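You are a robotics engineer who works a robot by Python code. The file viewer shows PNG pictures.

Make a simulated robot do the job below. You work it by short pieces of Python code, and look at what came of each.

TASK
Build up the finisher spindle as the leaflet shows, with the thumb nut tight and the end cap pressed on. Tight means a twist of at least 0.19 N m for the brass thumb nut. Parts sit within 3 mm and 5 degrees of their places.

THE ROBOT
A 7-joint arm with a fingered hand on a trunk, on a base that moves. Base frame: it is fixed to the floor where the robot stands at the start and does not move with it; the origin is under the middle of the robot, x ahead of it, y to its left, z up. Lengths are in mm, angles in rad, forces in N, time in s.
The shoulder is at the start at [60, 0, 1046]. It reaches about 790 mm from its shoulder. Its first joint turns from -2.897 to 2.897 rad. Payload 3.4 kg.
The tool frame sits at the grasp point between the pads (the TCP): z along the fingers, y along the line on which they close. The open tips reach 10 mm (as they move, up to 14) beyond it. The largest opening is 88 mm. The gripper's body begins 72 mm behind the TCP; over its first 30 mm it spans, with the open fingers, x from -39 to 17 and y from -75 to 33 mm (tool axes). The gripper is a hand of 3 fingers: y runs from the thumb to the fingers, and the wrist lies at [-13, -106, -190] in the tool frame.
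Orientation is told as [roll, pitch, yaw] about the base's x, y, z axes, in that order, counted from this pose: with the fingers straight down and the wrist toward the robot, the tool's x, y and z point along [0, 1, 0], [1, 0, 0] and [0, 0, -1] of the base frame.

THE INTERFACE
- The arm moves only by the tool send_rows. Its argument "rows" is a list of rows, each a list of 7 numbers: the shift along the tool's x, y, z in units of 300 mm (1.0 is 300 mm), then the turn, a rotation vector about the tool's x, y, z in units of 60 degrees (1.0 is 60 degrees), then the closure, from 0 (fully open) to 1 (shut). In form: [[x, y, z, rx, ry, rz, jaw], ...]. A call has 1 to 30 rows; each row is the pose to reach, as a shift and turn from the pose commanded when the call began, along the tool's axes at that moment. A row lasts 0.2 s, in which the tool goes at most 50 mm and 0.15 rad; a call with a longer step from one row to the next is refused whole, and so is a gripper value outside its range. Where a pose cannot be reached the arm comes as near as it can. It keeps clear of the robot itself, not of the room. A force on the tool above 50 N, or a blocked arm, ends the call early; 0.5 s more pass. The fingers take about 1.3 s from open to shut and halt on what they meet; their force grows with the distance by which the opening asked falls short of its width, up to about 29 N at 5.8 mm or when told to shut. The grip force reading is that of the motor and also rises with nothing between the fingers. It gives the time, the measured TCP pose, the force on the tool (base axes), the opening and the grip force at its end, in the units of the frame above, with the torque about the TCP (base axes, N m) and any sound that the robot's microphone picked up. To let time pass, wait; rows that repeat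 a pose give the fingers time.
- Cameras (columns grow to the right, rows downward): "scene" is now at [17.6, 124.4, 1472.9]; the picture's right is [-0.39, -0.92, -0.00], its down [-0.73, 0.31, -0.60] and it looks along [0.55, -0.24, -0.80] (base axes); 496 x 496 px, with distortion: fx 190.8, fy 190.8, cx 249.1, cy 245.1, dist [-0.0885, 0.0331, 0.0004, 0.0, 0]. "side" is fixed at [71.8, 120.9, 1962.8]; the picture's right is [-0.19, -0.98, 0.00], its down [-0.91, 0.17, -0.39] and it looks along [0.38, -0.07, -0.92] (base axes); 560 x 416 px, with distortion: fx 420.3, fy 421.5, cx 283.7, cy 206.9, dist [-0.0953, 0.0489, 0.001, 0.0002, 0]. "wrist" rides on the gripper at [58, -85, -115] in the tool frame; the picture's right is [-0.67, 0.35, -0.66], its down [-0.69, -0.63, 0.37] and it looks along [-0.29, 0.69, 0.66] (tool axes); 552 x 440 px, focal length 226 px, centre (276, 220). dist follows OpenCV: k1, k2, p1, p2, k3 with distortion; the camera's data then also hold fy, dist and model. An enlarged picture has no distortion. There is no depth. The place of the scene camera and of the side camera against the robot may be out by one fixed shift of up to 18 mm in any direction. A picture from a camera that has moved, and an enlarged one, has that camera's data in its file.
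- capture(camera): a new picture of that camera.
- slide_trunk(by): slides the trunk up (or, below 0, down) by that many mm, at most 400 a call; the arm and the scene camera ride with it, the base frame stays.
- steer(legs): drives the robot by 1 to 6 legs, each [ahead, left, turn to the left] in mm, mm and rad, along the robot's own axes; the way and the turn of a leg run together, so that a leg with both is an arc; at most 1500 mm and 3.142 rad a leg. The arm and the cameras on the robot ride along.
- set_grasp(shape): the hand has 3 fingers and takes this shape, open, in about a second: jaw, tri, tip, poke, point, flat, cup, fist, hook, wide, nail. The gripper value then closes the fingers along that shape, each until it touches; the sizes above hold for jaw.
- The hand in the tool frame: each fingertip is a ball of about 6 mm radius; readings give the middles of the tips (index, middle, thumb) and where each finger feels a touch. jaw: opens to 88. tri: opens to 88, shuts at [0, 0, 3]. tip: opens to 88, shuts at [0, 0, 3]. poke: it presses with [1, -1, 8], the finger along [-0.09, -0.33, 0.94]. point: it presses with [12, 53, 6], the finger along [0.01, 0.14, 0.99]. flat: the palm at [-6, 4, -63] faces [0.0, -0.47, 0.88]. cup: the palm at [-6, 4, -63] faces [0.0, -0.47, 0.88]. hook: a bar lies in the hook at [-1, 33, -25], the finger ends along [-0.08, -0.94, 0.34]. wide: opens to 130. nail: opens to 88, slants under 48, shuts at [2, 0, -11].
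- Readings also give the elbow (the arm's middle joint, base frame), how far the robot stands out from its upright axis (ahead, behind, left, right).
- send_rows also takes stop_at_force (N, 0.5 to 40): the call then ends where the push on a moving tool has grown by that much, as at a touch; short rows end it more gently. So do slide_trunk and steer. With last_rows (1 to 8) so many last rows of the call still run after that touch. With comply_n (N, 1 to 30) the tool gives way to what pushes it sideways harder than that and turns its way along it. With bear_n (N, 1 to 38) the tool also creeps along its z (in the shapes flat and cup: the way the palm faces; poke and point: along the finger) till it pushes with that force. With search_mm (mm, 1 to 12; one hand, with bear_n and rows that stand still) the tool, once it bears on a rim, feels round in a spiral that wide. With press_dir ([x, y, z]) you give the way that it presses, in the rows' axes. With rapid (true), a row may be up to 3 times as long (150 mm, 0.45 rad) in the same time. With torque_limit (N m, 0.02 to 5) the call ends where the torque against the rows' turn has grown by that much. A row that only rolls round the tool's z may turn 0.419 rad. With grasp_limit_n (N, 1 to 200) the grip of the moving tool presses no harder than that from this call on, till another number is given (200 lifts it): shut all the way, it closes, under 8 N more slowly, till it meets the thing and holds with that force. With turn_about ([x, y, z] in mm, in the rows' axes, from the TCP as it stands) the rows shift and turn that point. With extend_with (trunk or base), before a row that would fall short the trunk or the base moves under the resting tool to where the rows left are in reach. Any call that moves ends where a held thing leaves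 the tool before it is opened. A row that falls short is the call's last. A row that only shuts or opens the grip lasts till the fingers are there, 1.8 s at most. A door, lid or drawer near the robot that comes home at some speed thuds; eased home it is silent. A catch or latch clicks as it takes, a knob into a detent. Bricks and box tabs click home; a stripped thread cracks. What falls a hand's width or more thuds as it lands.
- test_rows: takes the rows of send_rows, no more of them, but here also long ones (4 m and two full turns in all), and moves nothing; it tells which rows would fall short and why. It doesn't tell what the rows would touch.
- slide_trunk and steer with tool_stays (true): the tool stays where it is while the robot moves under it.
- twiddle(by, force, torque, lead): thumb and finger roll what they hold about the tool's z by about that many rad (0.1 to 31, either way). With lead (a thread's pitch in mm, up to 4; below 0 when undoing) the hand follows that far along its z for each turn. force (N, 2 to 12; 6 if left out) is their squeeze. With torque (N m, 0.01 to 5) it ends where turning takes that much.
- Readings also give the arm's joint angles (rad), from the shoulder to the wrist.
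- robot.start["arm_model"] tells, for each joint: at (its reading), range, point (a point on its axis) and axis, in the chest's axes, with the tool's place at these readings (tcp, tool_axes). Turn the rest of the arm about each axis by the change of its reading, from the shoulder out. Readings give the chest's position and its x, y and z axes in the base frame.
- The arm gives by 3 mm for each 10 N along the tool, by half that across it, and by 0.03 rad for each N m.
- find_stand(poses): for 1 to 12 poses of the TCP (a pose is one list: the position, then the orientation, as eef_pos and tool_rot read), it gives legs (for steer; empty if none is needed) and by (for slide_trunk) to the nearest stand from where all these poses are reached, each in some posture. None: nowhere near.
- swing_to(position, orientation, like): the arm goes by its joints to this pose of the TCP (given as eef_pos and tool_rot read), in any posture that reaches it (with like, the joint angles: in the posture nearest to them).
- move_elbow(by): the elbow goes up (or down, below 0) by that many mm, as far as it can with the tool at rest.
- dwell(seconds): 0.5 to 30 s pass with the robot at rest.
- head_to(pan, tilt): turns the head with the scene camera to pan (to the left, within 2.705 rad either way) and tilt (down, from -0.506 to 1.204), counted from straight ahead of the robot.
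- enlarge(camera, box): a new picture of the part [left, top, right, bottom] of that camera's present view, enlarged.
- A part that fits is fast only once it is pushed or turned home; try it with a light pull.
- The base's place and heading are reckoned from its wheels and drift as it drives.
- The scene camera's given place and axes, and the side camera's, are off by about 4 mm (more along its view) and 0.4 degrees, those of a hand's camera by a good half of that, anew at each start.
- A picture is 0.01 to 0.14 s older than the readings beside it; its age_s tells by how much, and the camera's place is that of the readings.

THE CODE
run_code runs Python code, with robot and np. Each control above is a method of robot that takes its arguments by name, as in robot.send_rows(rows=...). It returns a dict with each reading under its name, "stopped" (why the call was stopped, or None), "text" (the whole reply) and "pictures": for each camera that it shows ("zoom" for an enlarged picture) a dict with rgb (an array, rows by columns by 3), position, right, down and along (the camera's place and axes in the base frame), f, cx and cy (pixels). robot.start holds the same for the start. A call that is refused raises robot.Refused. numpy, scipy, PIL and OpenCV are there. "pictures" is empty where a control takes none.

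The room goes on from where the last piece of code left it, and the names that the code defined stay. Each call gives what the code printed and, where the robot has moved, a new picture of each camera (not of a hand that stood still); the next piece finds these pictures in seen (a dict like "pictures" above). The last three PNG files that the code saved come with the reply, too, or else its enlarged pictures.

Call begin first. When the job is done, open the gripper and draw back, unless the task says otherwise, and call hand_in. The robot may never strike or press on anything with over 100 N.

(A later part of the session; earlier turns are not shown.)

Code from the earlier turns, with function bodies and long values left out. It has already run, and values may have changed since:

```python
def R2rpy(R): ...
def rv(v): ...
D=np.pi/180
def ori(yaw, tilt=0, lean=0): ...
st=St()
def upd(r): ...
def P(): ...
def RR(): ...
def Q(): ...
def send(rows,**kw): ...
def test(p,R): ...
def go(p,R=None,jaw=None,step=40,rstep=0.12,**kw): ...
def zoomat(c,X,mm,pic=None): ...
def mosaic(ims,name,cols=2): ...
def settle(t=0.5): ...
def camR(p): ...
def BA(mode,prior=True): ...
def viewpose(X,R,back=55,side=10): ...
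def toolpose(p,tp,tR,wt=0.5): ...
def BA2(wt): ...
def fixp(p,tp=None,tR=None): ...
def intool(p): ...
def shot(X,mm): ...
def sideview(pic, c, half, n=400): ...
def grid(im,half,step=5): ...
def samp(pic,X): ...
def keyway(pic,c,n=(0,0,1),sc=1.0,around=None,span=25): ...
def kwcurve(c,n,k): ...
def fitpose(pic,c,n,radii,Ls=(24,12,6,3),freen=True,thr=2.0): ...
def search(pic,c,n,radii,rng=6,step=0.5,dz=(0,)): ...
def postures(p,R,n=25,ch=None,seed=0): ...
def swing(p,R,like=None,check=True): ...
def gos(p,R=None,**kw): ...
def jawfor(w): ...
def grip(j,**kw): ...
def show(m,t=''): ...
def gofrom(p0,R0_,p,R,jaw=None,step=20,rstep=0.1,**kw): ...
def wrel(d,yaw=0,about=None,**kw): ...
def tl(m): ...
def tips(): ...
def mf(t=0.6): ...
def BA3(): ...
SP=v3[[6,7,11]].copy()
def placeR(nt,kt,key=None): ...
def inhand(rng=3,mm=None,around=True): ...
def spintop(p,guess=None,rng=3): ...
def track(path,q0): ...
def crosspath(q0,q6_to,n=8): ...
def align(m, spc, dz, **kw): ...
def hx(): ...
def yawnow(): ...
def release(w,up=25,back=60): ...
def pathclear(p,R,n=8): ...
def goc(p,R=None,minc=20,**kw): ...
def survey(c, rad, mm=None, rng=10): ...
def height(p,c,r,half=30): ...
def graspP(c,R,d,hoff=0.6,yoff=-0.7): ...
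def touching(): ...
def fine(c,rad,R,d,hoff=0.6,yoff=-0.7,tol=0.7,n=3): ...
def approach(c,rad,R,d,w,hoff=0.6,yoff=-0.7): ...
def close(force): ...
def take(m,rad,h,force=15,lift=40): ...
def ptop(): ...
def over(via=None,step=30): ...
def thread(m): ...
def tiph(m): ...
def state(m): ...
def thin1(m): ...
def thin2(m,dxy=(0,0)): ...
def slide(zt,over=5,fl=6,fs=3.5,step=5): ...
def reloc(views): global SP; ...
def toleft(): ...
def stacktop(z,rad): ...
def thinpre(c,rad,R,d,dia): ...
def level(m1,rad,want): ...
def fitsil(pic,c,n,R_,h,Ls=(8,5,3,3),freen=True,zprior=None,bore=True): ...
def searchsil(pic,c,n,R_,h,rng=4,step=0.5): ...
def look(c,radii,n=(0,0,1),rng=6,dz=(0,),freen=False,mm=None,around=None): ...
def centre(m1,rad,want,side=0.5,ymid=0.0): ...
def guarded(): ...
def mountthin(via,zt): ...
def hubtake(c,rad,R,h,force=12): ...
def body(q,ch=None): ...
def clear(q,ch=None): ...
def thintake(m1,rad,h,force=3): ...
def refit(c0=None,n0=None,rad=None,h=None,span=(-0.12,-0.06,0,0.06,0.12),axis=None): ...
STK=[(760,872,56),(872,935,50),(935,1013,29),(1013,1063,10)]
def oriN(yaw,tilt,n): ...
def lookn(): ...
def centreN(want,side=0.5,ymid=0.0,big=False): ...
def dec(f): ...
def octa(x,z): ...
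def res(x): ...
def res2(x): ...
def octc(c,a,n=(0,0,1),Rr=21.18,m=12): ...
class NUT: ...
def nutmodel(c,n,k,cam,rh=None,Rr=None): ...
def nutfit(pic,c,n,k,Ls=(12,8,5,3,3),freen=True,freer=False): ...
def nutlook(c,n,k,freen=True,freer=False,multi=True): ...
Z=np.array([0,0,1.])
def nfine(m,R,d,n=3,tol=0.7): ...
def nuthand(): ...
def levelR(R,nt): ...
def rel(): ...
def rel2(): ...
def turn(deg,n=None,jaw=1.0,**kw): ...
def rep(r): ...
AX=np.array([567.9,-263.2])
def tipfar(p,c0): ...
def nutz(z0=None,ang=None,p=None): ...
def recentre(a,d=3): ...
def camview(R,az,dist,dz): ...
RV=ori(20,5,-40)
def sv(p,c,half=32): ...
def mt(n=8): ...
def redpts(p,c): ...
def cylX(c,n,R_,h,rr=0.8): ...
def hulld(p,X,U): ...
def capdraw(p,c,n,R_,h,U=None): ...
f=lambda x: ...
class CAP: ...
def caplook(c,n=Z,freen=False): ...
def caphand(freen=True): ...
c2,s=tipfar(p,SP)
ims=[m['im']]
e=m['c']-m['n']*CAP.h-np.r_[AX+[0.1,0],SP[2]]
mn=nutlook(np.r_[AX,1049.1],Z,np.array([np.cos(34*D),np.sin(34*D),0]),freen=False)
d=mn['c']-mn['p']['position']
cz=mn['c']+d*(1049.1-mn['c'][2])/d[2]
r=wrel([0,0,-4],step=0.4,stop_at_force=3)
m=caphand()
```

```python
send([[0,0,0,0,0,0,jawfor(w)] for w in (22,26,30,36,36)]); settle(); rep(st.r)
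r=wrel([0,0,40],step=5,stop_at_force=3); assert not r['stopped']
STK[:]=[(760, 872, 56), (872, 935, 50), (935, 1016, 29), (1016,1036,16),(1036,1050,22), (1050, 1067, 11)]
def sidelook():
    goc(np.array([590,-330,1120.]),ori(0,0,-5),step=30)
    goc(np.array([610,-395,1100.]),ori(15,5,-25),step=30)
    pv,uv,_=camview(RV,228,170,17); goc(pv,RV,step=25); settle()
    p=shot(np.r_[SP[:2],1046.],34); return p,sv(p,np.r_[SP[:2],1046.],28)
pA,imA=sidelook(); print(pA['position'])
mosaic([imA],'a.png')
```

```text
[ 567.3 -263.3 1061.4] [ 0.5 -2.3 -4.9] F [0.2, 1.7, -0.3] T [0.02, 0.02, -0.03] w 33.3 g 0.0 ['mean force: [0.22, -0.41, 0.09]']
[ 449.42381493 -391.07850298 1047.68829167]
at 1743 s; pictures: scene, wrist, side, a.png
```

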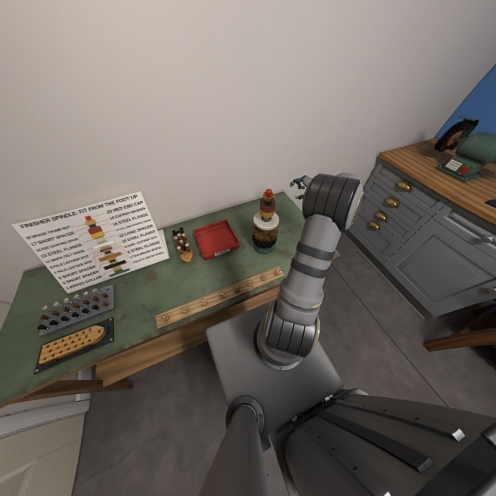

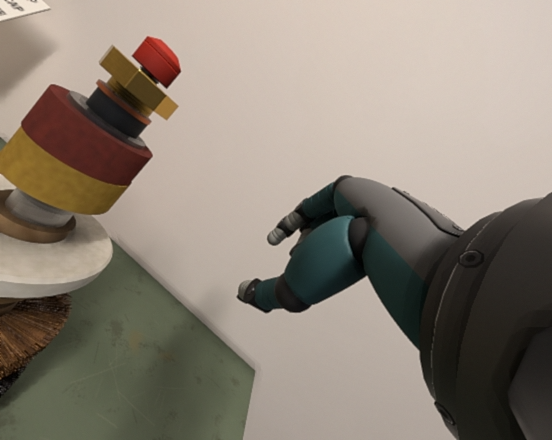

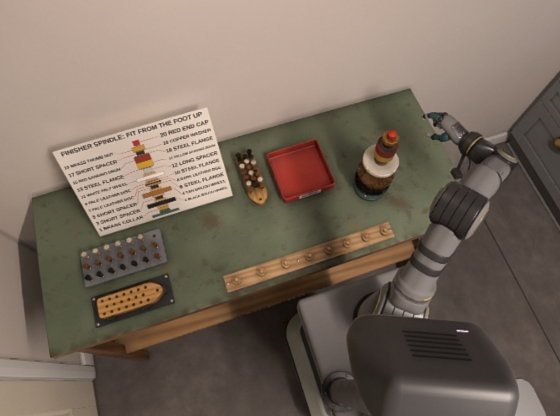

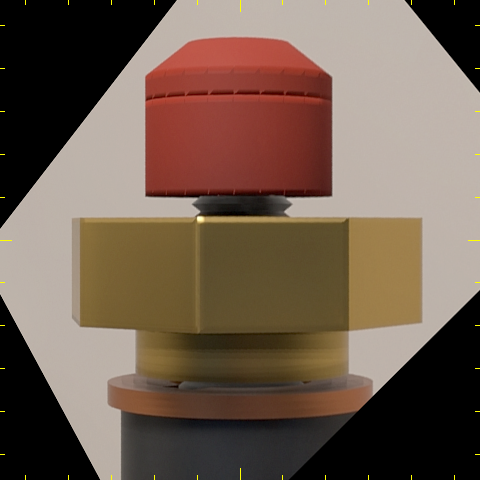

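```python
STK[-1]=(1050,1070,11)
goc(np.array([610,-395,1110.]),ori(15,5,-25),step=30)
goc(np.array([590,-340,1130.]),ori(0,0,-5),step=30)
r=robot.set_grasp(shape='poke'); upd(r); rep(r); print(r['fingertips'])
fd=np.array([-0.09,-0.33,0.94]); fd/=np.linalg.norm(fd)
R0p=ori(-5,0); n=R0p@fd; ax=np.cross(n,-Z); Rk=rv(ax/np.linalg.norm(ax)*np.arcsin(np.linalg.norm(ax)))@R0p
print(Rk@fd,np.degrees(R2rpy(Rk)))
JP=0.0
tipc=np.array(r['fingertips'][0],float)
tgt=np.r_[AX+[0.1,0],1069.6+6+15]-Rk@tipc
print(test(tgt,Rk)[:300],pathclear(tgt+[0,0,25],Rk))
```

```text
[ 588.3 -340.4 1127.8] [-0.1 -5.2  0.2] F [-0.2, 0.5, 0.3] T [0.03, -0.01, 0.0] w 0.1 g 0.1 []
[[2.0, 2.6, 3.9], [-8.7, -1.4, -34.0], [10.3, 1.8, -32.9]]
[ 3.86706672e-18  2.41726050e-18 -1.00000000e+00] [  5.46909497 -19.26276941  -5.92879495]
every row is in reach
fingertips at the last pose, as now bent (base frame): [[569.0, -266.0, 1091.0], [552.0, -276.0, 1124.0], [557.0, -258.0, 1125.0]] [ 58 504 223]
at 1747 s; pictures: scene, wrist, side
```

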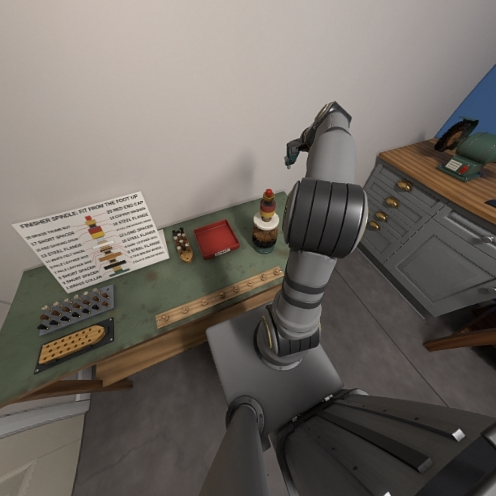

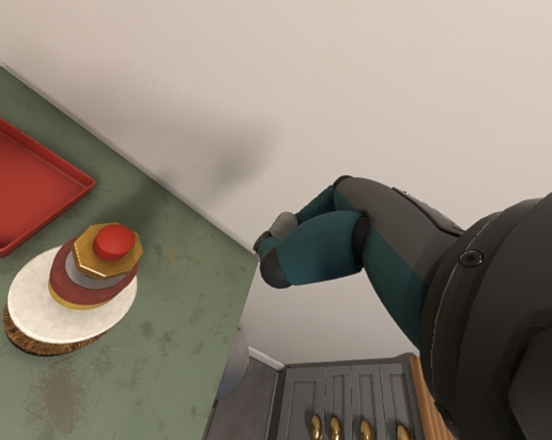

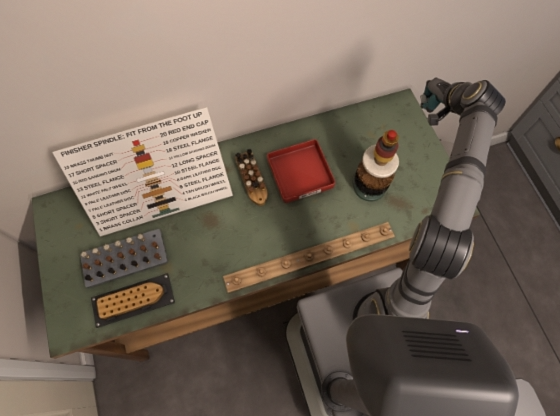

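```python
goc(tgt+[0,0,25],Rk,jaw=0.0,step=25); settle(); print(st.r['fingertips'])
tipc=0.5*(np.array(st.r['fingertips'][0],float)+np.array([1.5,1,2.4]))
tgt=np.r_[AX+[0.1,0],1069.6+6+8]-Rk@tipc
r=go(tgt,Rk,jaw=0.0,step=5,stop_at_force=3); settle(); print(r['stopped'],st.r['fingertips'],P()+RR()@tipc)
mn=nutlook(np.r_[AX,1049.1],Z,np.array([np.cos(34*D),np.sin(34*D),0]),freen=False); show(mn)
d=mn['c']-mn['p']['position']; cz=mn['c']+d*(1049.1-mn['c'][2])/d[2]; print('nut axis',cz.round(2),'tip-axis',(mn['p']['tp']+mn['p']['tR']@tipc-cz).round(2))
mosaic([mn['im'],zoomat('side',SP+[0,0,10],35),zoomat('scene',SP+[0,0,10],35)],'a.png')
```

```text
[[1.6, 0.3, 2.1], [-7.4, -2.3, -39.5], [5.0, -2.3, -34.0]]
None [[1.6, 0.3, 2.1], [-7.4, -2.3, -39.5], [5.0, -2.3, -34.0]] [ 569.67347408 -263.9902111  1083.93224611]
 c [ 569.31 -263.54 1047.84] n [-0. -0.  1.] key 34.2 fit 0.67 6.4
nut axis [ 568.1  -262.96 1049.1 ] tip-axis [ 0.82 -0.68 34.79]
at 1752 s; pictures: scene, wrist, side, a.png
```

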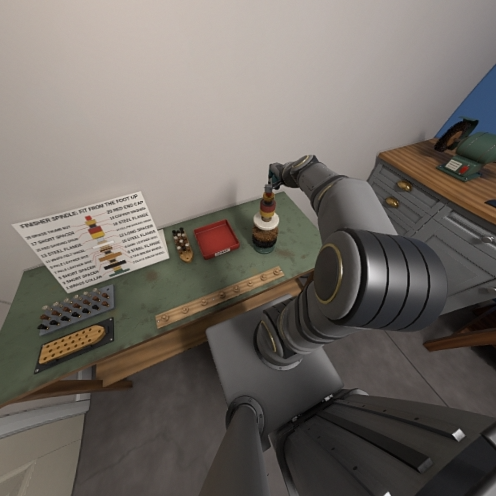

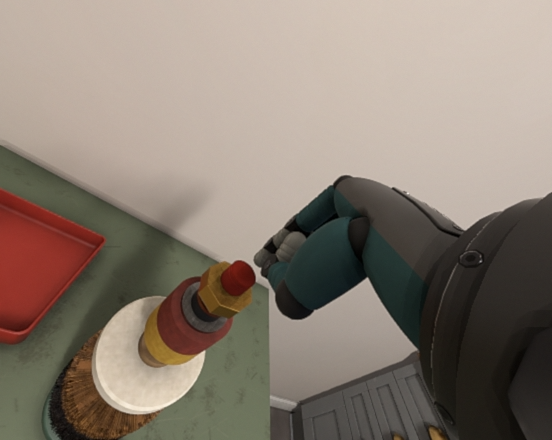

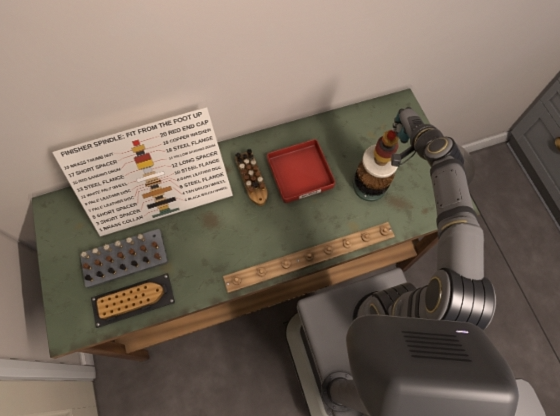

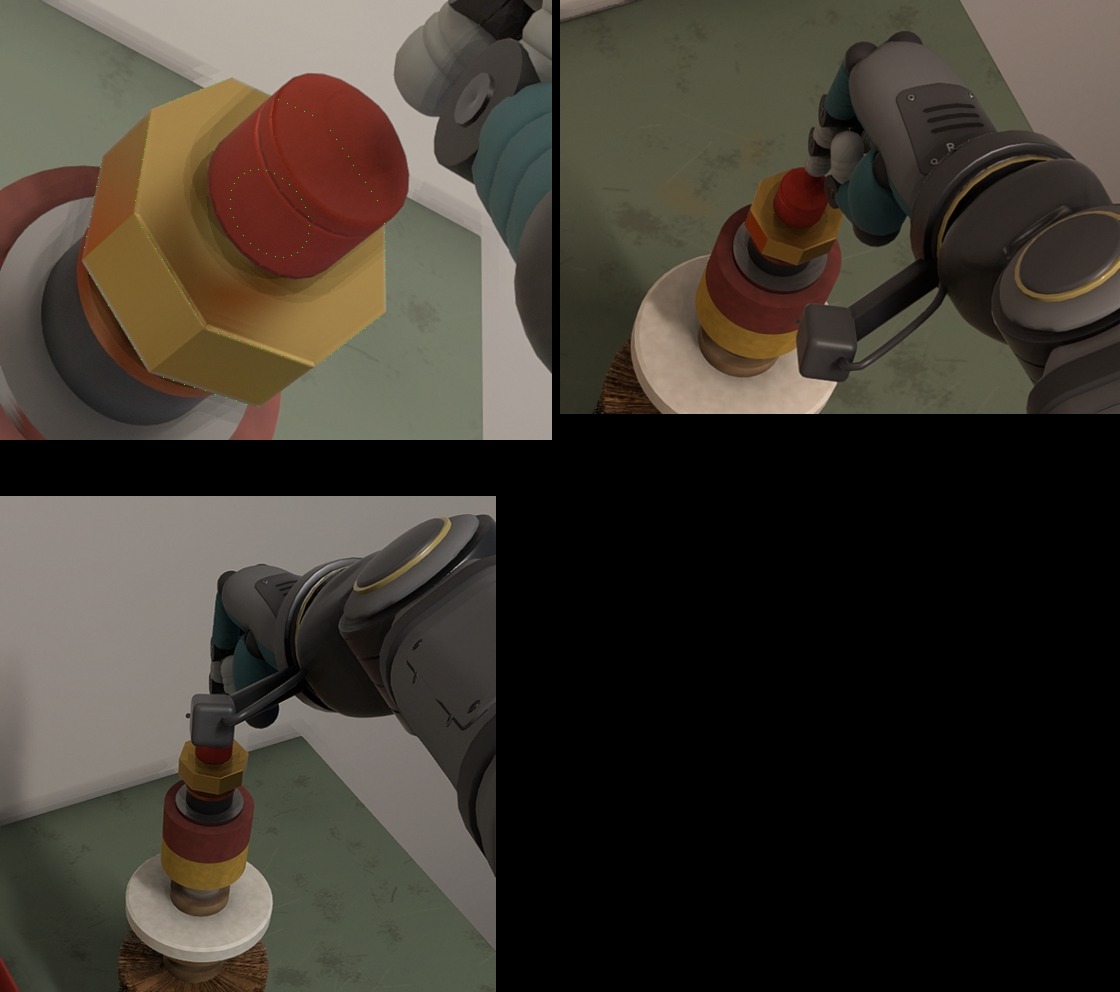

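```python
r=wrel([-0.8,0.7,-4],step=1.5,jaw=0.0,stop_at_force=3); settle()
r=wrel([0,0,-10],step=0.5,jaw=0.0,stop_at_force=2.5); rep(r); print(mf(),st.r.get('touch'),(P()+RR()@np.array(st.r['fingertips'][0])).round(1))
for Fp in (6,12,18,24):
    r=robot.send_rows(rows=[[0,0,0,0,0,0,0.0]]*8,bear_n=Fp); upd(r); rep(r)
    print('   tip',(P()+RR()@np.array(st.r['fingertips'][0])).round(1),st.r.get('touch'))
    if r['stopped'] or 'click' in r['text'].lower() or 'sound' in r['text'].lower(): break
mosaic([shot(np.r_[AX,1062],30)],'a.png')
```

```text
stopped: stopped in row 13: the force on the tool changed by as much as was asked; the commanded pose now lies on the row's line, as far along as the tool got
[ 566.1 -264.7 1078. ] [  5.2 -19.4  -5.7] F [0.5, 0.8, 0.3] T [0.02, -0.02, 0.02] w 0.1 g 0.1 ["stopped in row 13: the force on the tool changed by as much as was asked; the commanded pose now lies on the row's line, as far along as the tool got"]
[-0.04  0.38  0.55] [[2.5, 0.3, 7.6], None, None] [ 567.2 -263.1 1076.3]
[ 566.8 -264.9 1077.1] [  5.3 -19.5  -5.8] F [3.3, 0.4, 7.6] T [-0.02, 0.02, -0.01] w 0.1 g 0.1 ['mean force: [1.32, 0.08, 6.12]']
   tip [ 561.8 -260.3 1075.1] [[1.2, -5.2, 6.4], None, None]
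[ 561.2 -262.7 1074.5] [  5.8 -19.3  -6. ] F [-13.5, 4.3, 12.0] T [0.08, 0.16, 0.07] w 0.1 g 0.1 ['mean force: [-6.79, 2.09, 9.7]']
   tip [ 554.1 -258.6 1072.9] [[2.5, -6.9, 5.1], None, None]
[ 561.4 -263.5 1073.2] [  5.9 -19.3  -6. ] F [-19.9, 4.6, 16.1] T [0.06, 0.19, 0.07] w 0.1 g 0.1 ['mean force: [-17.87, 5.0, 17.53]']
   tip [ 554.6 -260.6 1073. ] [[2.4, -5.4, 5.3], None, None]
[ 561.3 -263.5 1073.2] [  5.8 -19.3  -6. ] F [-20.9, 5.4, 22.9] T [0.09, 0.22, 0.07] w 0.1 g 0.0 ['mean force: [-20.14, 6.79, 23.47]']
   tip [ 554.4 -260.4 1071.6] [[1.8, -5.7, 5.9], None, None]
at 1765 s; pictures: scene, wrist, side, a.png
```

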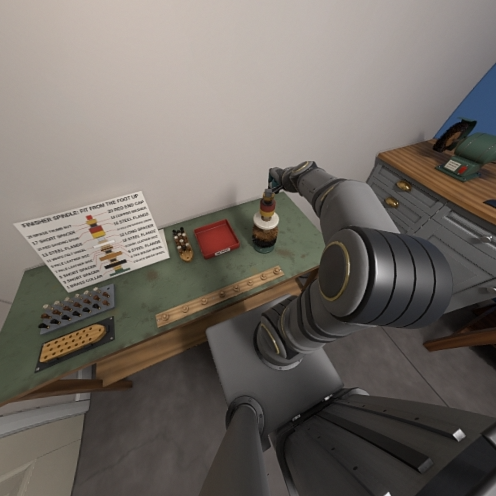

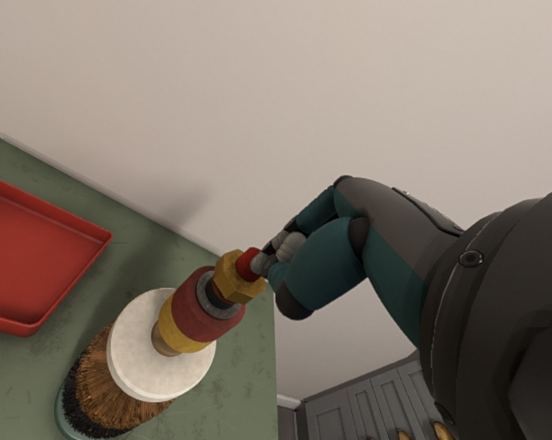

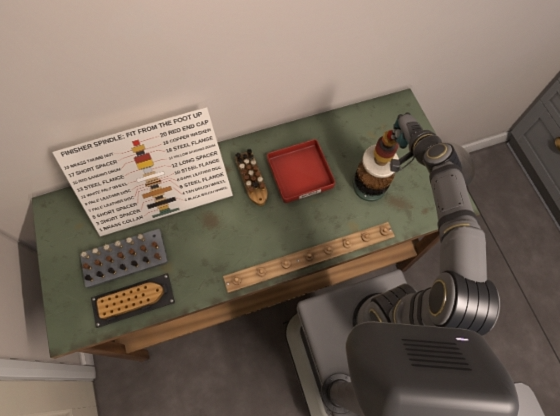

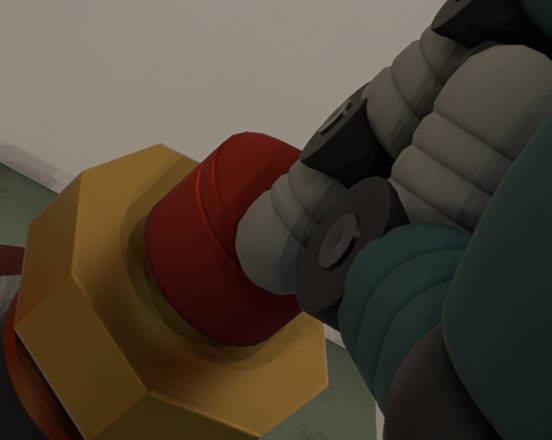

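```python
r=wrel([-3,1,10],step=2,jaw=0.0); rep(r)
r=wrel([0,0,30],step=5,jaw=0.0,stop_at_force=4); rep(r); print(mf())
pB,imB=sidelook(); print(pB['position'])
mosaic([imA,imB],'a.png')
```

```text
[ 564.7 -264.1 1076.4] [  5.6 -19.1  -6. ] F [-0.5, 0.2, -0.6] T [-0.02, 0.02, 0.01] w 0.1 g 0.1 []
stopped: stopped in row 2: the force on the tool changed by as much as was asked; the commanded pose now lies on the row's line, as far along as the tool got
[ 564.9 -263.7 1078.1] [  5.6 -19.4  -6. ] F [0.4, 0.3, 2.5] T [0.03, -0.02, -0.04] w 0.1 g 0.1 ["stopped in row 2: the force on the tool changed by as much as was asked; the commanded pose now lies on the row's line, as far along as the tool got"]
[ 0.72 -0.23  2.52]
[ 450.02478138 -389.91468508 1049.04985838]
at 1773 s; pictures: scene, wrist, side, a.png
```

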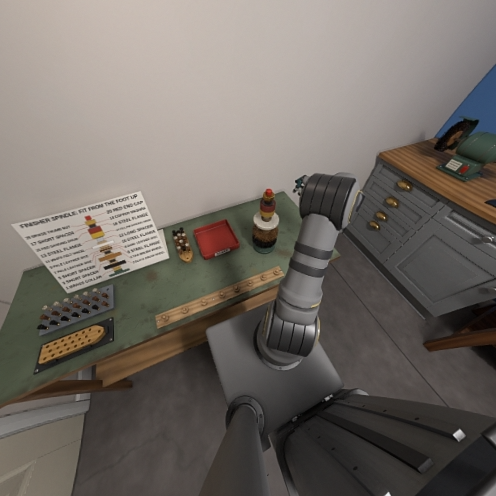

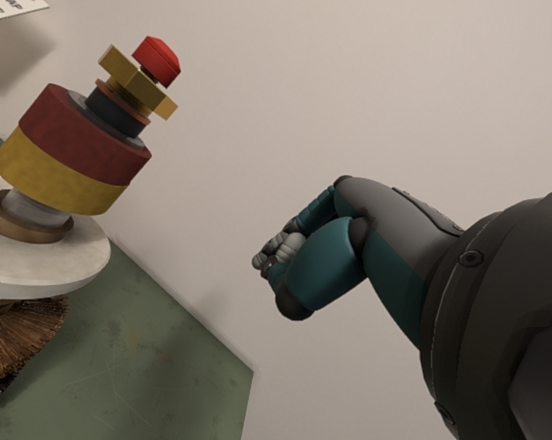

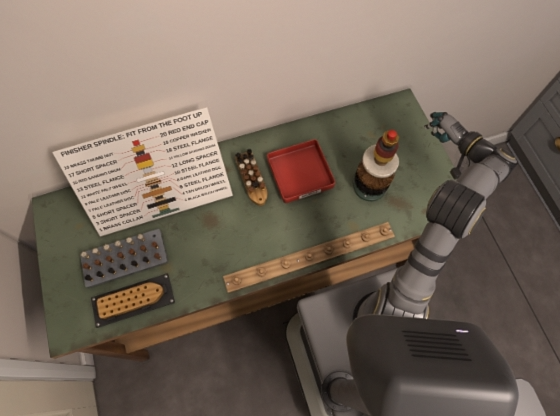

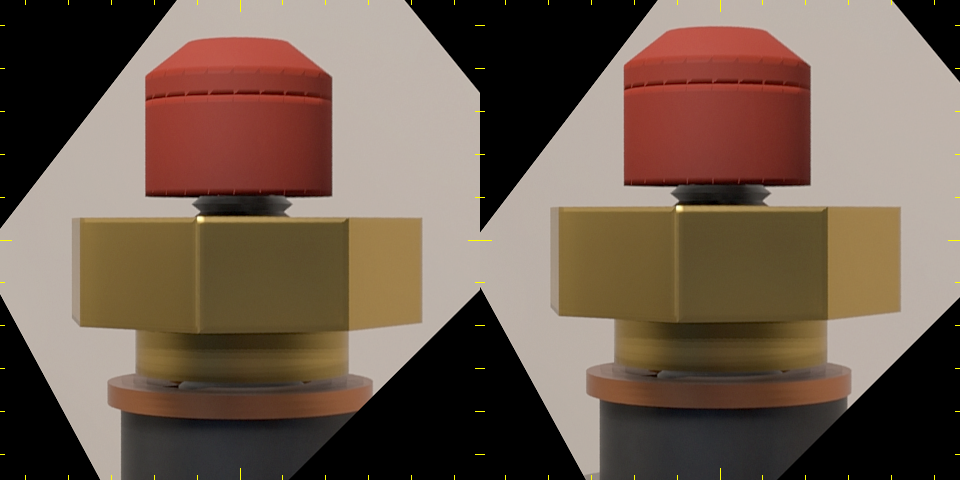

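```python
goc(np.array([610,-395,1110.]),ori(15,5,-25),step=30,jaw=0.0)
goc(np.array([590,-340,1125.]),ori(0,0,-5),step=30,jaw=0.0)
r=robot.set_grasp(shape='tip'); upd(r); grip(jawfor(36))
R=ori(-5,0)
def pinchcap():
    goc(np.r_[AX,1100],R,step=25,jaw=jawfor(36),minc=10)
    r=go(np.r_[AX+[0.1,0],1063.0],R,step=4,stop_at_force=3); assert not r['stopped']; settle()
    m=caplook(np.r_[AX,1065.4]); show(m); state(m)
    e=graspP(m['c'],R,2.8,0,0)-m['p']['tp']; print('err',e.round(2))
    if np.linalg.norm(e)>0.8: wrel(e,step=2); settle()
    send([[0,0,0,0,0,0,jawfor(w)] for w in np.linspace(30,20,8)],grasp_limit_n=3); settle()
    close(8); m=caplook(m['c']); show(m); state(m); return m
m=pinchcap(); ims=[m['im']]; z0=P()[2]
r=wrel([0,0,3],step=0.3,stop_at_force=3); rep(r); print(mf(1.0),P()[2]-z0)
m=caplook(m['c']+[0,0,1]); show(m); state(m); ims.append(m['im'])
mosaic(ims,'a.png')
```

```text
c [ 567.58 -262.86 1065.32] n [ 0. -0.  1.] key 0 fit 0.88 0
34.9 0.0 None [[0.2, 22.2, 2.6], [0.0, -25.1, 2.6]]
    tips above top [-6.7 -6.6]  side [ 0.2 -0. ]  y [ 21.6 -25.7]
err [ 0.63 -0.03  1.26]
grip [-1.34 -0.41 -0.06] 16.1 8.2 [[1.6, 9.0, 2.8], None, [-0.2, -10.5, 2.6]]
 c [ 568.89 -262.82 1065.33] n [ 0. -0.  1.] key 0 fit 0.59 0
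16.1 8.2 [[1.6, 9.0, 2.8], None, [-0.2, -10.5, 2.6]] [[0.6, 14.2, 2.8], [0.2, -14.0, 3.5]]
    tips above top [-5.7 -6.4]  side [0.6 0.2]  y [ 13.4 -14.8]
stopped: stopped in row 8: the force on the tool changed by as much as was asked; the commanded pose now lies on the row's line, as far along as the tool got
[ 568.4 -263.3 1062.8] [ 0.  -0.1 -4.9] F [-1.3, 0.4, 1.1] T [0.03, 0.02, 0.03] w 15.7 g 8.6 ["stopped in row 8: the force on the tool changed by as much as was asked; the commanded pose now lies on the row's line, as far along as the tool got"]
[-2.22 -0.49  0.25] 1.400000000000091
 c [ 568.71 -262.87 1065.99] n [ 0. -0.  1.] key 0 fit 0.6 0
16.7 8.2 [[1.3, 9.9, 3.6], None, [0.5, -11.6, 1.3]] [[1.3, 13.3, 2.3], [0.4, -14.6, 1.7]]
    tips above top [-5.1 -4.6]  side [ 0.9 -0. ]  y [ 12.9 -15. ]
at 1791 s; pictures: scene, wrist, side, a.png
```

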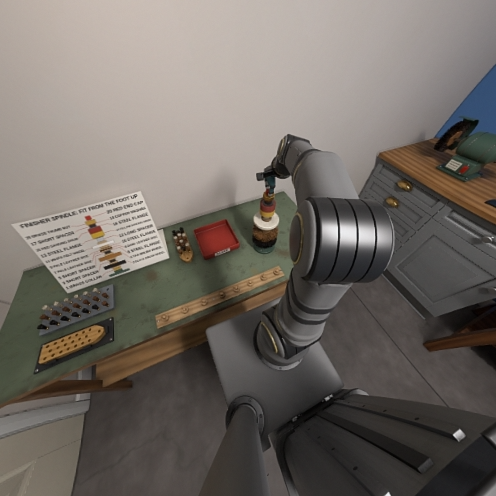

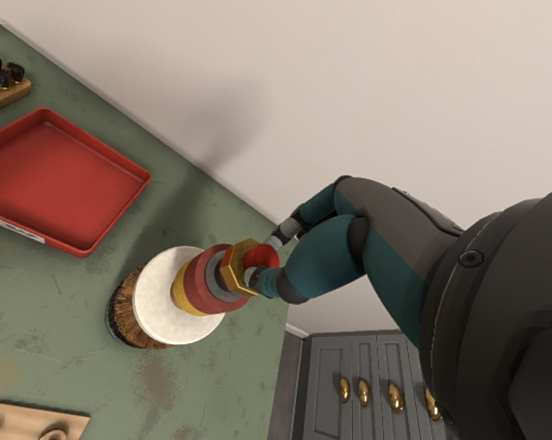

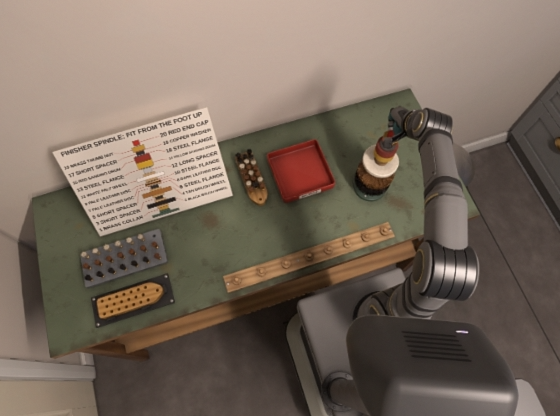

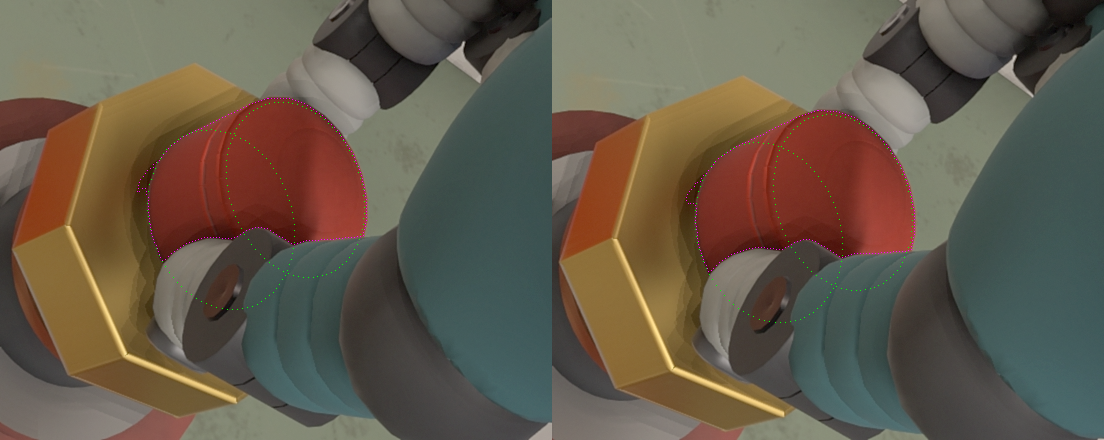

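```python
r=wrel([-1.1,-0.2,0],step=1.2); print(mf(1.0),P())
for i in range(3):
    r=wrel([0,0,1.2],step=0.4); f=mf(1.0); print(f,P(),st.r.get('touch'))
    if f[2]<-3: break
m=caplook(m['c']+[0,0,0.5]); show(m); state(m)
mosaic([ims[0],m['im']],'a.png')
```

```text
[ 0.58 -0.88 -0.13] [ 567.  -262.3 1063.1]
[ 0.77 -0.41 -2.58] [ 566.9 -262.2 1063.6] [[1.4, 11.5, 3.2], None, [1.0, -9.8, 0.6]]
[ 0.64 -0.24  0.18] [ 566.7 -263.  1065.9] [[1.3, 10.7, 2.6], None, [0.3, -9.4, 0.8]]
[-0.11  0.01 -0.06] [ 567.3 -263.2 1067.3] [[0.4, 10.9, 2.7], None, [0.1, -9.4, 2.2]]
 c [ 568.37 -263.1  1070.48] n [0. 0. 1.] key 0 fit 0.56 0
16.3 7.8 [[0.4, 10.9, 2.7], None, [0.1, -9.4, 2.2]] [[0.6, 14.0, 3.8], [-0.3, -14.5, 2.2]]
    tips above top [-7.  -5.4]  side [ 0.6 -0.3]  y [ 13.  -15.5]
at 1799 s; pictures: scene, wrist, side, a.png
```

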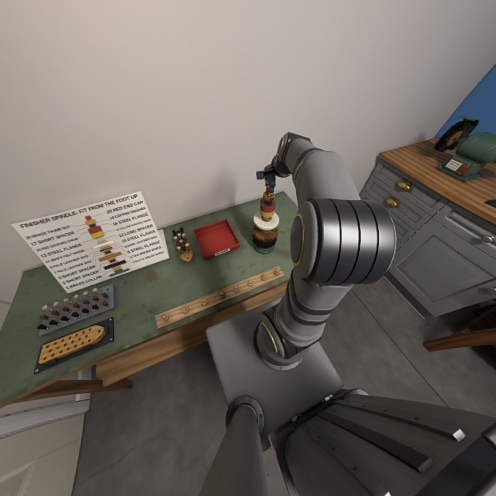

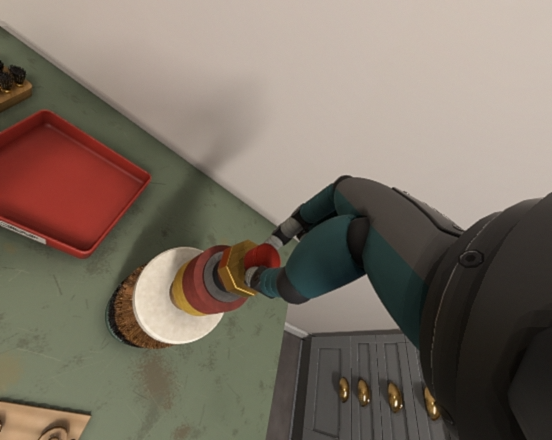

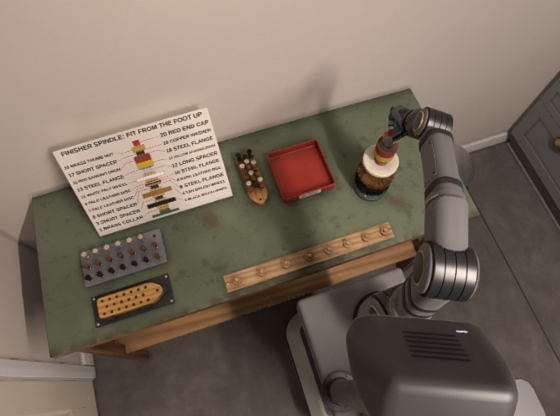

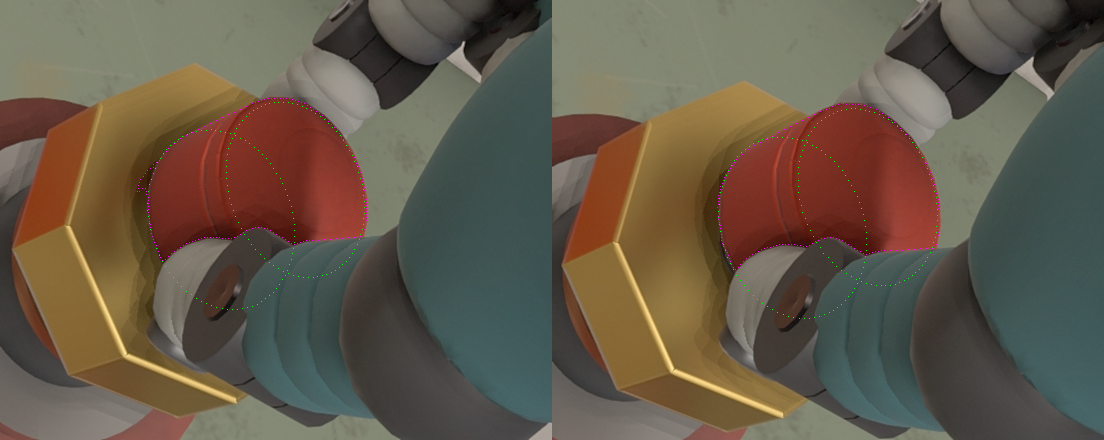

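```python
close(12)
r=wrel([0,0,-6.5],step=0.4,stop_at_force=3); rep(r); print(mf())
for Fp in (5,8,11):
    r=robot.send_rows(rows=[[0,0,0,0,0,0,1.0]]*8,bear_n=Fp); upd(r); rep(r); print('   ',st.r.get('touch'))
    m=caplook(np.r_[AX,1065.4]); show(m); state(m)
    if r['stopped']: break
mosaic([m['im']],'a.png')
```

```text
grip [ 0.2  -0.47 -0.6 ] 15.5 11.5 [[-0.2, 9.5, 3.1], None, [0.3, -10.1, 2.1]]
stopped: stopped in row 17: the force on the tool changed by as much as was asked; the commanded pose now lies on the row's line, as far along as the tool got
[ 566.7 -261.7 1062.2] [-0.   0.1 -4.9] F [-0.4, -1.2, 1.9] T [0.03, 0.01, 0.0] w 15.6 g 12.0 ["stopped in row 17: the force on the tool changed by as much as was asked; the commanded pose now lies on the row's line, as far along as the tool got"]
[-0.09 -0.41  1.4 ]
[ 565.9 -262.  1061.8] [-0.  -0.1 -4.9] F [0.1, -1.3, 4.5] T [0.03, -0.01, 0.01] w 15.3 g 12.0 ['mean force: [0.42, 0.03, 3.97]']
    [[-0.4, 9.5, 3.1], None, [0.3, -10.5, 1.8]]
 c [ 566.98 -262.63 1065.61] n [-0. -0.  1.] key 0 fit 0.61 0
15.3 12.0 [[-0.4, 9.5, 3.1], None, [0.3, -10.5, 1.8]] [[0.4, 12.9, 2.5], [1.0, -14.6, 3.0]]
    tips above top [-6.6 -7.1]  side [0.3 0.9]  y [ 12.1 -15.4]
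[ 566.3 -262.9 1059.8] [ 0.  -0.2 -4.9] F [1.0, -0.8, 6.8] T [-0.02, 0.02, 0.02] w 16.2 g 12.3 ['mean force: [0.56, -0.07, 7.2]']
    [[-0.9, 11.0, 2.8], None, [0.2, -9.7, 1.2]]
 c [ 567.05 -262.86 1064.61] n [ 0. -0.  1.] key 0 fit 0.61 0
16.2 12.3 [[-0.9, 11.0, 2.8], None, [0.2, -9.7, 1.2]] [[0.4, 12.9, 2.5], [1.0, -14.6, 3.0]]
    tips above top [-7.1 -7.7]  side [0.3 0.9]  y [ 12.1 -15.4]
[ 567.8 -262.9 1059.8] [ 0.1 -0.3 -5. ] F [-0.6, 0.6, 10.2] T [-0.02, 0.02, 0.01] w 16.2 g 12.4 ['mean force: [0.0, 0.29, 9.82]']
    [[0.0, 10.5, 3.3], None, [-0.3, -11.2, 2.4]]
 c [ 568.   -263.35 1065.27] n [-0. -0.  1.] key 0 fit 0.59 0
16.2 12.4 [[0.0, 10.5, 3.3], None, [-0.3, -11.2, 2.4]] [[0.4, 12.9, 2.5], [-0.2, -14.2, 2.7]]
    tips above top [-8.3 -8.6]  side [0.7 0.1]  y [ 12.2 -14.9]
at 1811 s; pictures: scene, wrist, side, a.png
```

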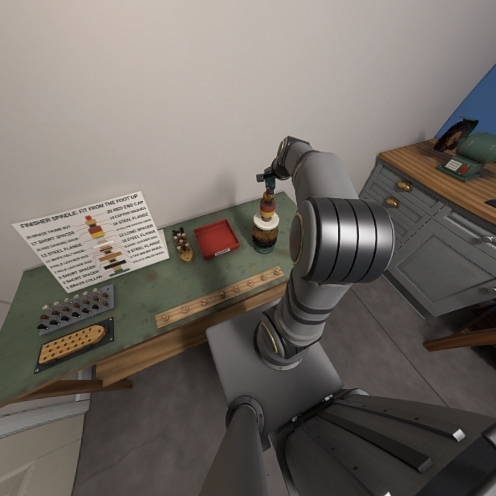

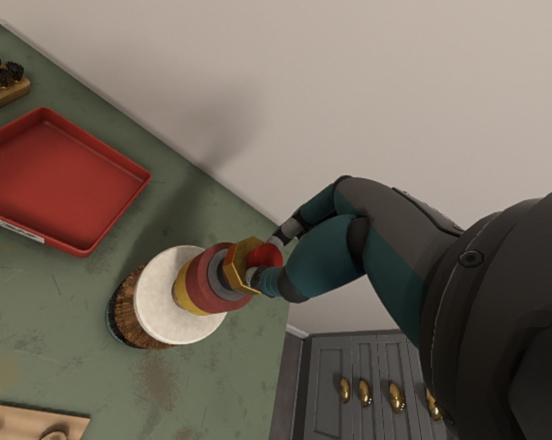

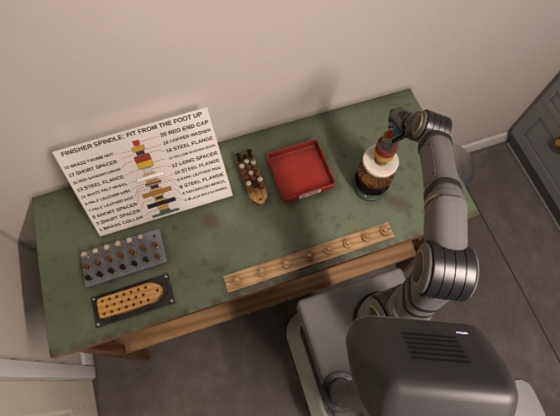

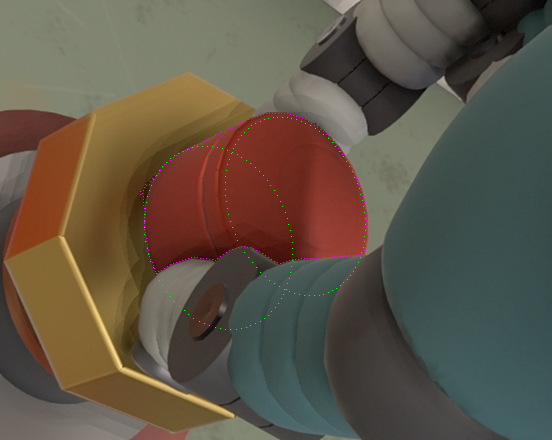

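```python
log=[]
for i in range(22):
    r=robot.send_rows(rows=[[0,0,-0.35/300,0,0,0,1.0]]*5); upd(r)
    ex=[l for l in r['text'].split('\n') if l.startswith('mean force')]
    f=np.array(eval(ex[0].split(':')[1])) if ex else np.array(r['contact_force'])
    snd=[l for l in r['text'].split('\n') if 'sound' in l.lower() or 'hear' in l.lower()]
    print(i,P()[2],f,snd); log.append(f[2])
    if f[2]<-1.6 or (len(log)>5 and max(np.abs(log[-5:]))<0.7): break
print(mf(1.5))
m=caplook(np.r_[AX,1065.4]); show(m); state(m)
mosaic([m['im']],'a.png')
```

```text
0 1059.8 [-0.26  0.16 10.61] []
1 1059.8 [-0.37  0.35 10.21] []
2 1059.8 [-0.39  0.34 10.35] []
3 1059.8 [-0.54  0.52 10.25] []
4 1059.8 [ 0.28 -0.01  8.58] []
5 1059.8 [-0.42  0.3   8.41] []
6 1060.0 [-0.6   0.36  7.25] []
7 1060.0 [-0.96  0.08  6.75] []
8 1060.0 [-0.92  0.11  6.87] []
9 1060.0 [-0.69  0.35  6.93] []
10 1060.3 [-0.5   0.16  5.32] []
11 1060.3 [-0.22  0.09  5.33] []
12 1060.3 [-0.29 -0.19  5.42] []
13 1060.3 [-0.04  0.35  5.15] []
14 1060.3 [ 0.34 -0.16  5.27] []
15 1060.9 [ 0.56 -0.29  3.3 ] []
16 1060.9 [0.76 0.06 3.39] []
17 1060.9 [ 0.42 -0.03  3.11] []
18 1061.0 [0.03 0.17 2.78] []
19 1061.0 [ 0.24 -0.01  2.85] []
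20 1061.3 [ 1.02 -0.52  1.38] []
21 1061.4 [-0.09 -0.23  1.21] []
[-0.26 -0.22  0.54]
 c [ 568.18 -262.66 1065.24] n [0. 0. 1.] key 0 fit 0.59 0
16.4 11.8 [[-0.2, 10.3, 2.3], None, [0.0, -9.9, 1.8]] [[0.4, 12.9, 2.5], [0.3, -13.8, 2.7]]
    tips above top [-6.8 -7. ]  side [0.9 0.8]  y [ 11.9 -14.8]
at 1836 s; pictures: scene, wrist, side, a.png
```

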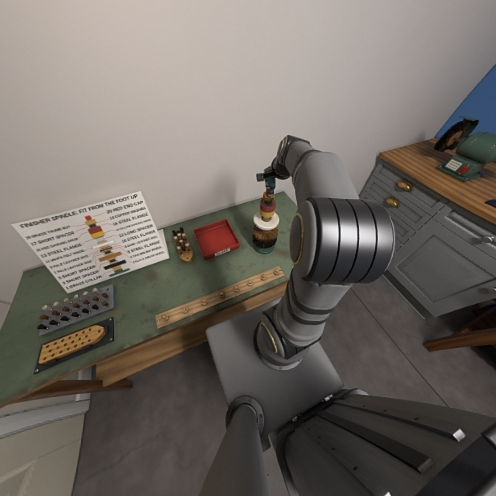

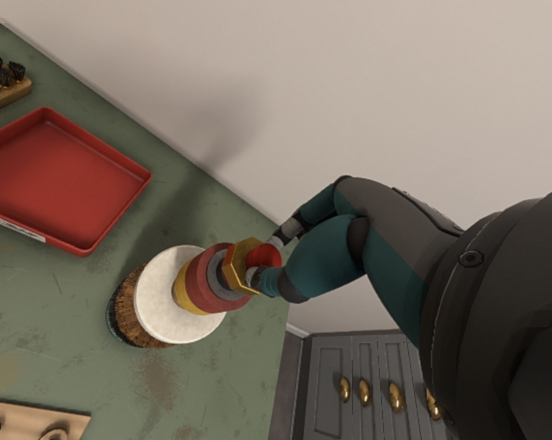

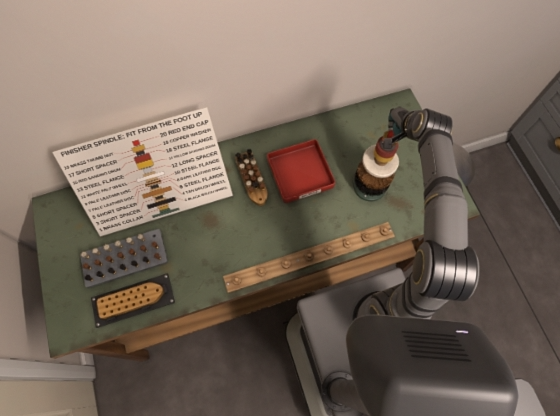

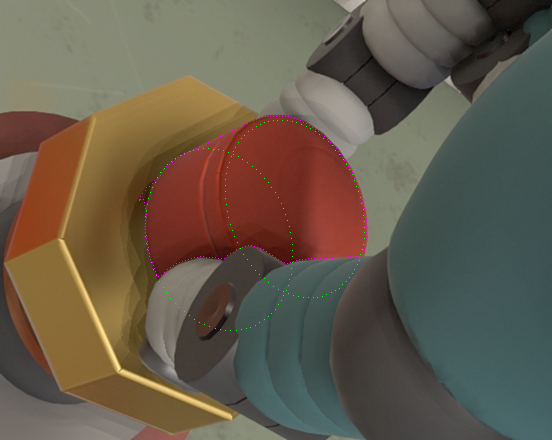

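```python
def pull(n,lim,stp=0.35):
    log=[]
    for i in range(n):
        r=robot.send_rows(rows=[[0,0,-stp/300,0,0,0,1.0]]*5); upd(r)
        ex=[l for l in r['text'].split('\n') if l.startswith('mean force')]
        f=np.array(eval(ex[0].split(':')[1])) if ex else np.array(r['contact_force'])
        snd=[l for l in r['text'].split('\n') if 'sound' in l.lower() or 'hear' in l.lower()]
        print(i,P()[2],f,snd); log.append(f[2])
        if f[2]<-lim: break
pull(10,1.7)
print(mf(1.5))
m=caplook(np.r_[AX,1065.4]); show(m); state(m)
mosaic([m['im']],'a.png')
```

```text
0 1060.8 [-0.36 -0.46  0.71] []
1 1060.8 [-0.14  0.11  0.85] []
2 1061.4 [-0.78 -0.33 -0.27] []
3 1061.5 [ 0.06 -0.09 -0.02] []
4 1061.5 [-0.29  0.24 -0.03] []
5 1061.5 [ 0.22  0.11 -0.18] []
6 1061.5 [ 0.   -0.04 -0.24] []
7 1063.1 [ 0.38 -0.28  0.16] []
8 1064.2 [-0.08  0.38  0.13] []
9 1064.2 [-0.06 -0.02 -0.07] []
[-0.24 -0.03 -0.14]
 c [ 568.49 -263.21 1067.78] n [0. 0. 1.] key 0 fit 0.51 0
17.1 12.2 [[-0.1, 11.5, 2.9], None, [0.7, -10.2, 2.0]] [[-0.7, 13.7, 3.3], [-0.6, -13.2, 2.5]]
    tips above top [-7.6 -6.7]  side [-0.4 -0.3]  y [ 12.3 -14.6]
at 1849 s; pictures: scene, wrist, side, a.png
```

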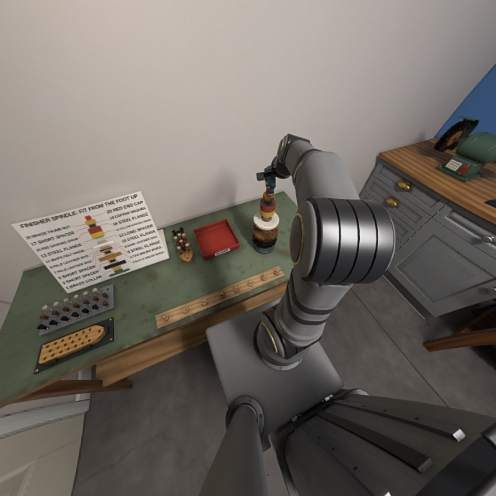

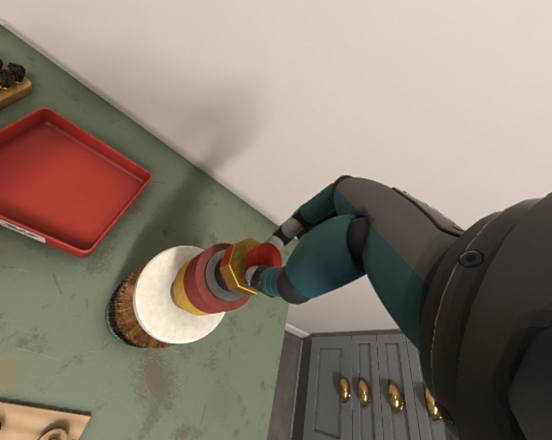

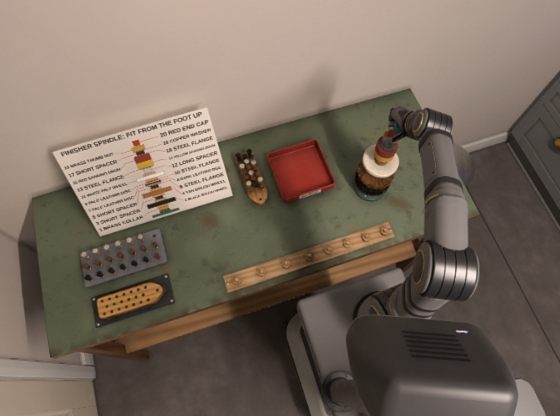

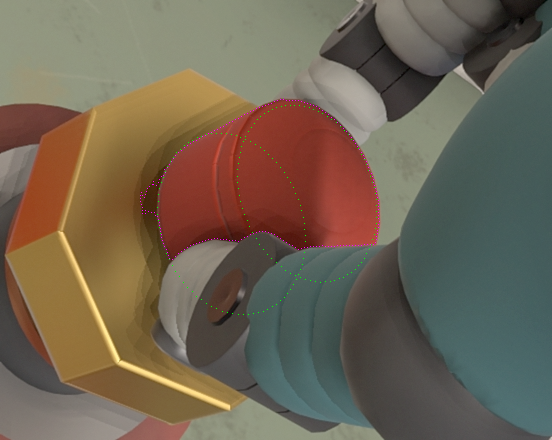

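```python
r=wrel([0,0,-5],step=0.4,stop_at_force=3); rep(r); print(mf())
send([[0,0,0,0,0,0,jawfor(w)] for w in (22,26,30,36,36)]); settle()
r=wrel([0,0,45],step=5,stop_at_force=3); assert not r['stopped']
pn=np.array([0,-0.47,0.88]); pn/=np.linalg.norm(pn); PALM=np.array([-6,4,-63.])
def alignR(R0,d):
    n=R0@d; ax=np.cross(n,-Z); return rv(ax/np.linalg.norm(ax)*np.arcsin(np.linalg.norm(ax)))@R0
Rf=alignR(ori(5,0),pn); print(np.degrees(R2rpy(Rf)))
tg=np.r_[AX,1069.6]-Rf@PALM; print(tg)
goc(tg+[10,0,100],Rf,step=25,jaw=0.0); print(Q(),P())
r=robot.set_grasp(shape='flat'); upd(r); rep(r); settle(); print(st.r['fingertips'])
ft=np.array(st.r['fingertips'],float); print('tips rel palm (world axes)',((ft-PALM)@RR().T).round(0))
print(test(tg,Rf)[:300])
X=P()+RR()@PALM
mosaic([zoomat('side',X,110),zoomat('scene',X,110)],'a.png')
```

```text
stopped: stopped in row 13: the force on the tool changed by as much as was asked; the commanded pose now lies on the row's line, as far along as the tool got
[ 567.6 -262.8 1061.6] [ 0.1  0.  -4.9] F [-0.9, 0.2, 1.9] T [0.03, 0.04, 0.02] w 17.5 g 12.3 ["stopped in row 13: the force on the tool changed by as much as was asked; the commanded pose now lies on the row's line, as far along as the tool got"]
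[ 0.21 -0.65  1.48]
[  0.         -28.10626982   5.        ]
[ 593.42907956 -254.94357592 1012.14482131]
[-0.344 -0.201 -0.826  2.07   1.127  0.367 -1.433] [ 601.2 -256.2 1112.5]
[ 601.2 -255.9 1112.5] [  0.2 -28.    4.5] F [0.3, -0.1, 0.3] T [0.01, 0.0, 0.03] w 80.6 g 0.0 []
[[10.0, 80.7, -20.5], [-9.7, 89.7, -17.0], [33.9, 46.6, -39.9]]
tips rel palm (world axes) [[86. 23. -1.]
 [97.  4. -0.]
 [45. 44. -0.]]
every row is in reach
fingertips at the last pose, as now bent (base frame): [[655.0, -240.0, 1068.0], [666.0, -258.0, 1069.0], [614.0, -219.0, 1069.0]]
at 1861 s; pictures: scene, wrist, side, a.png
```

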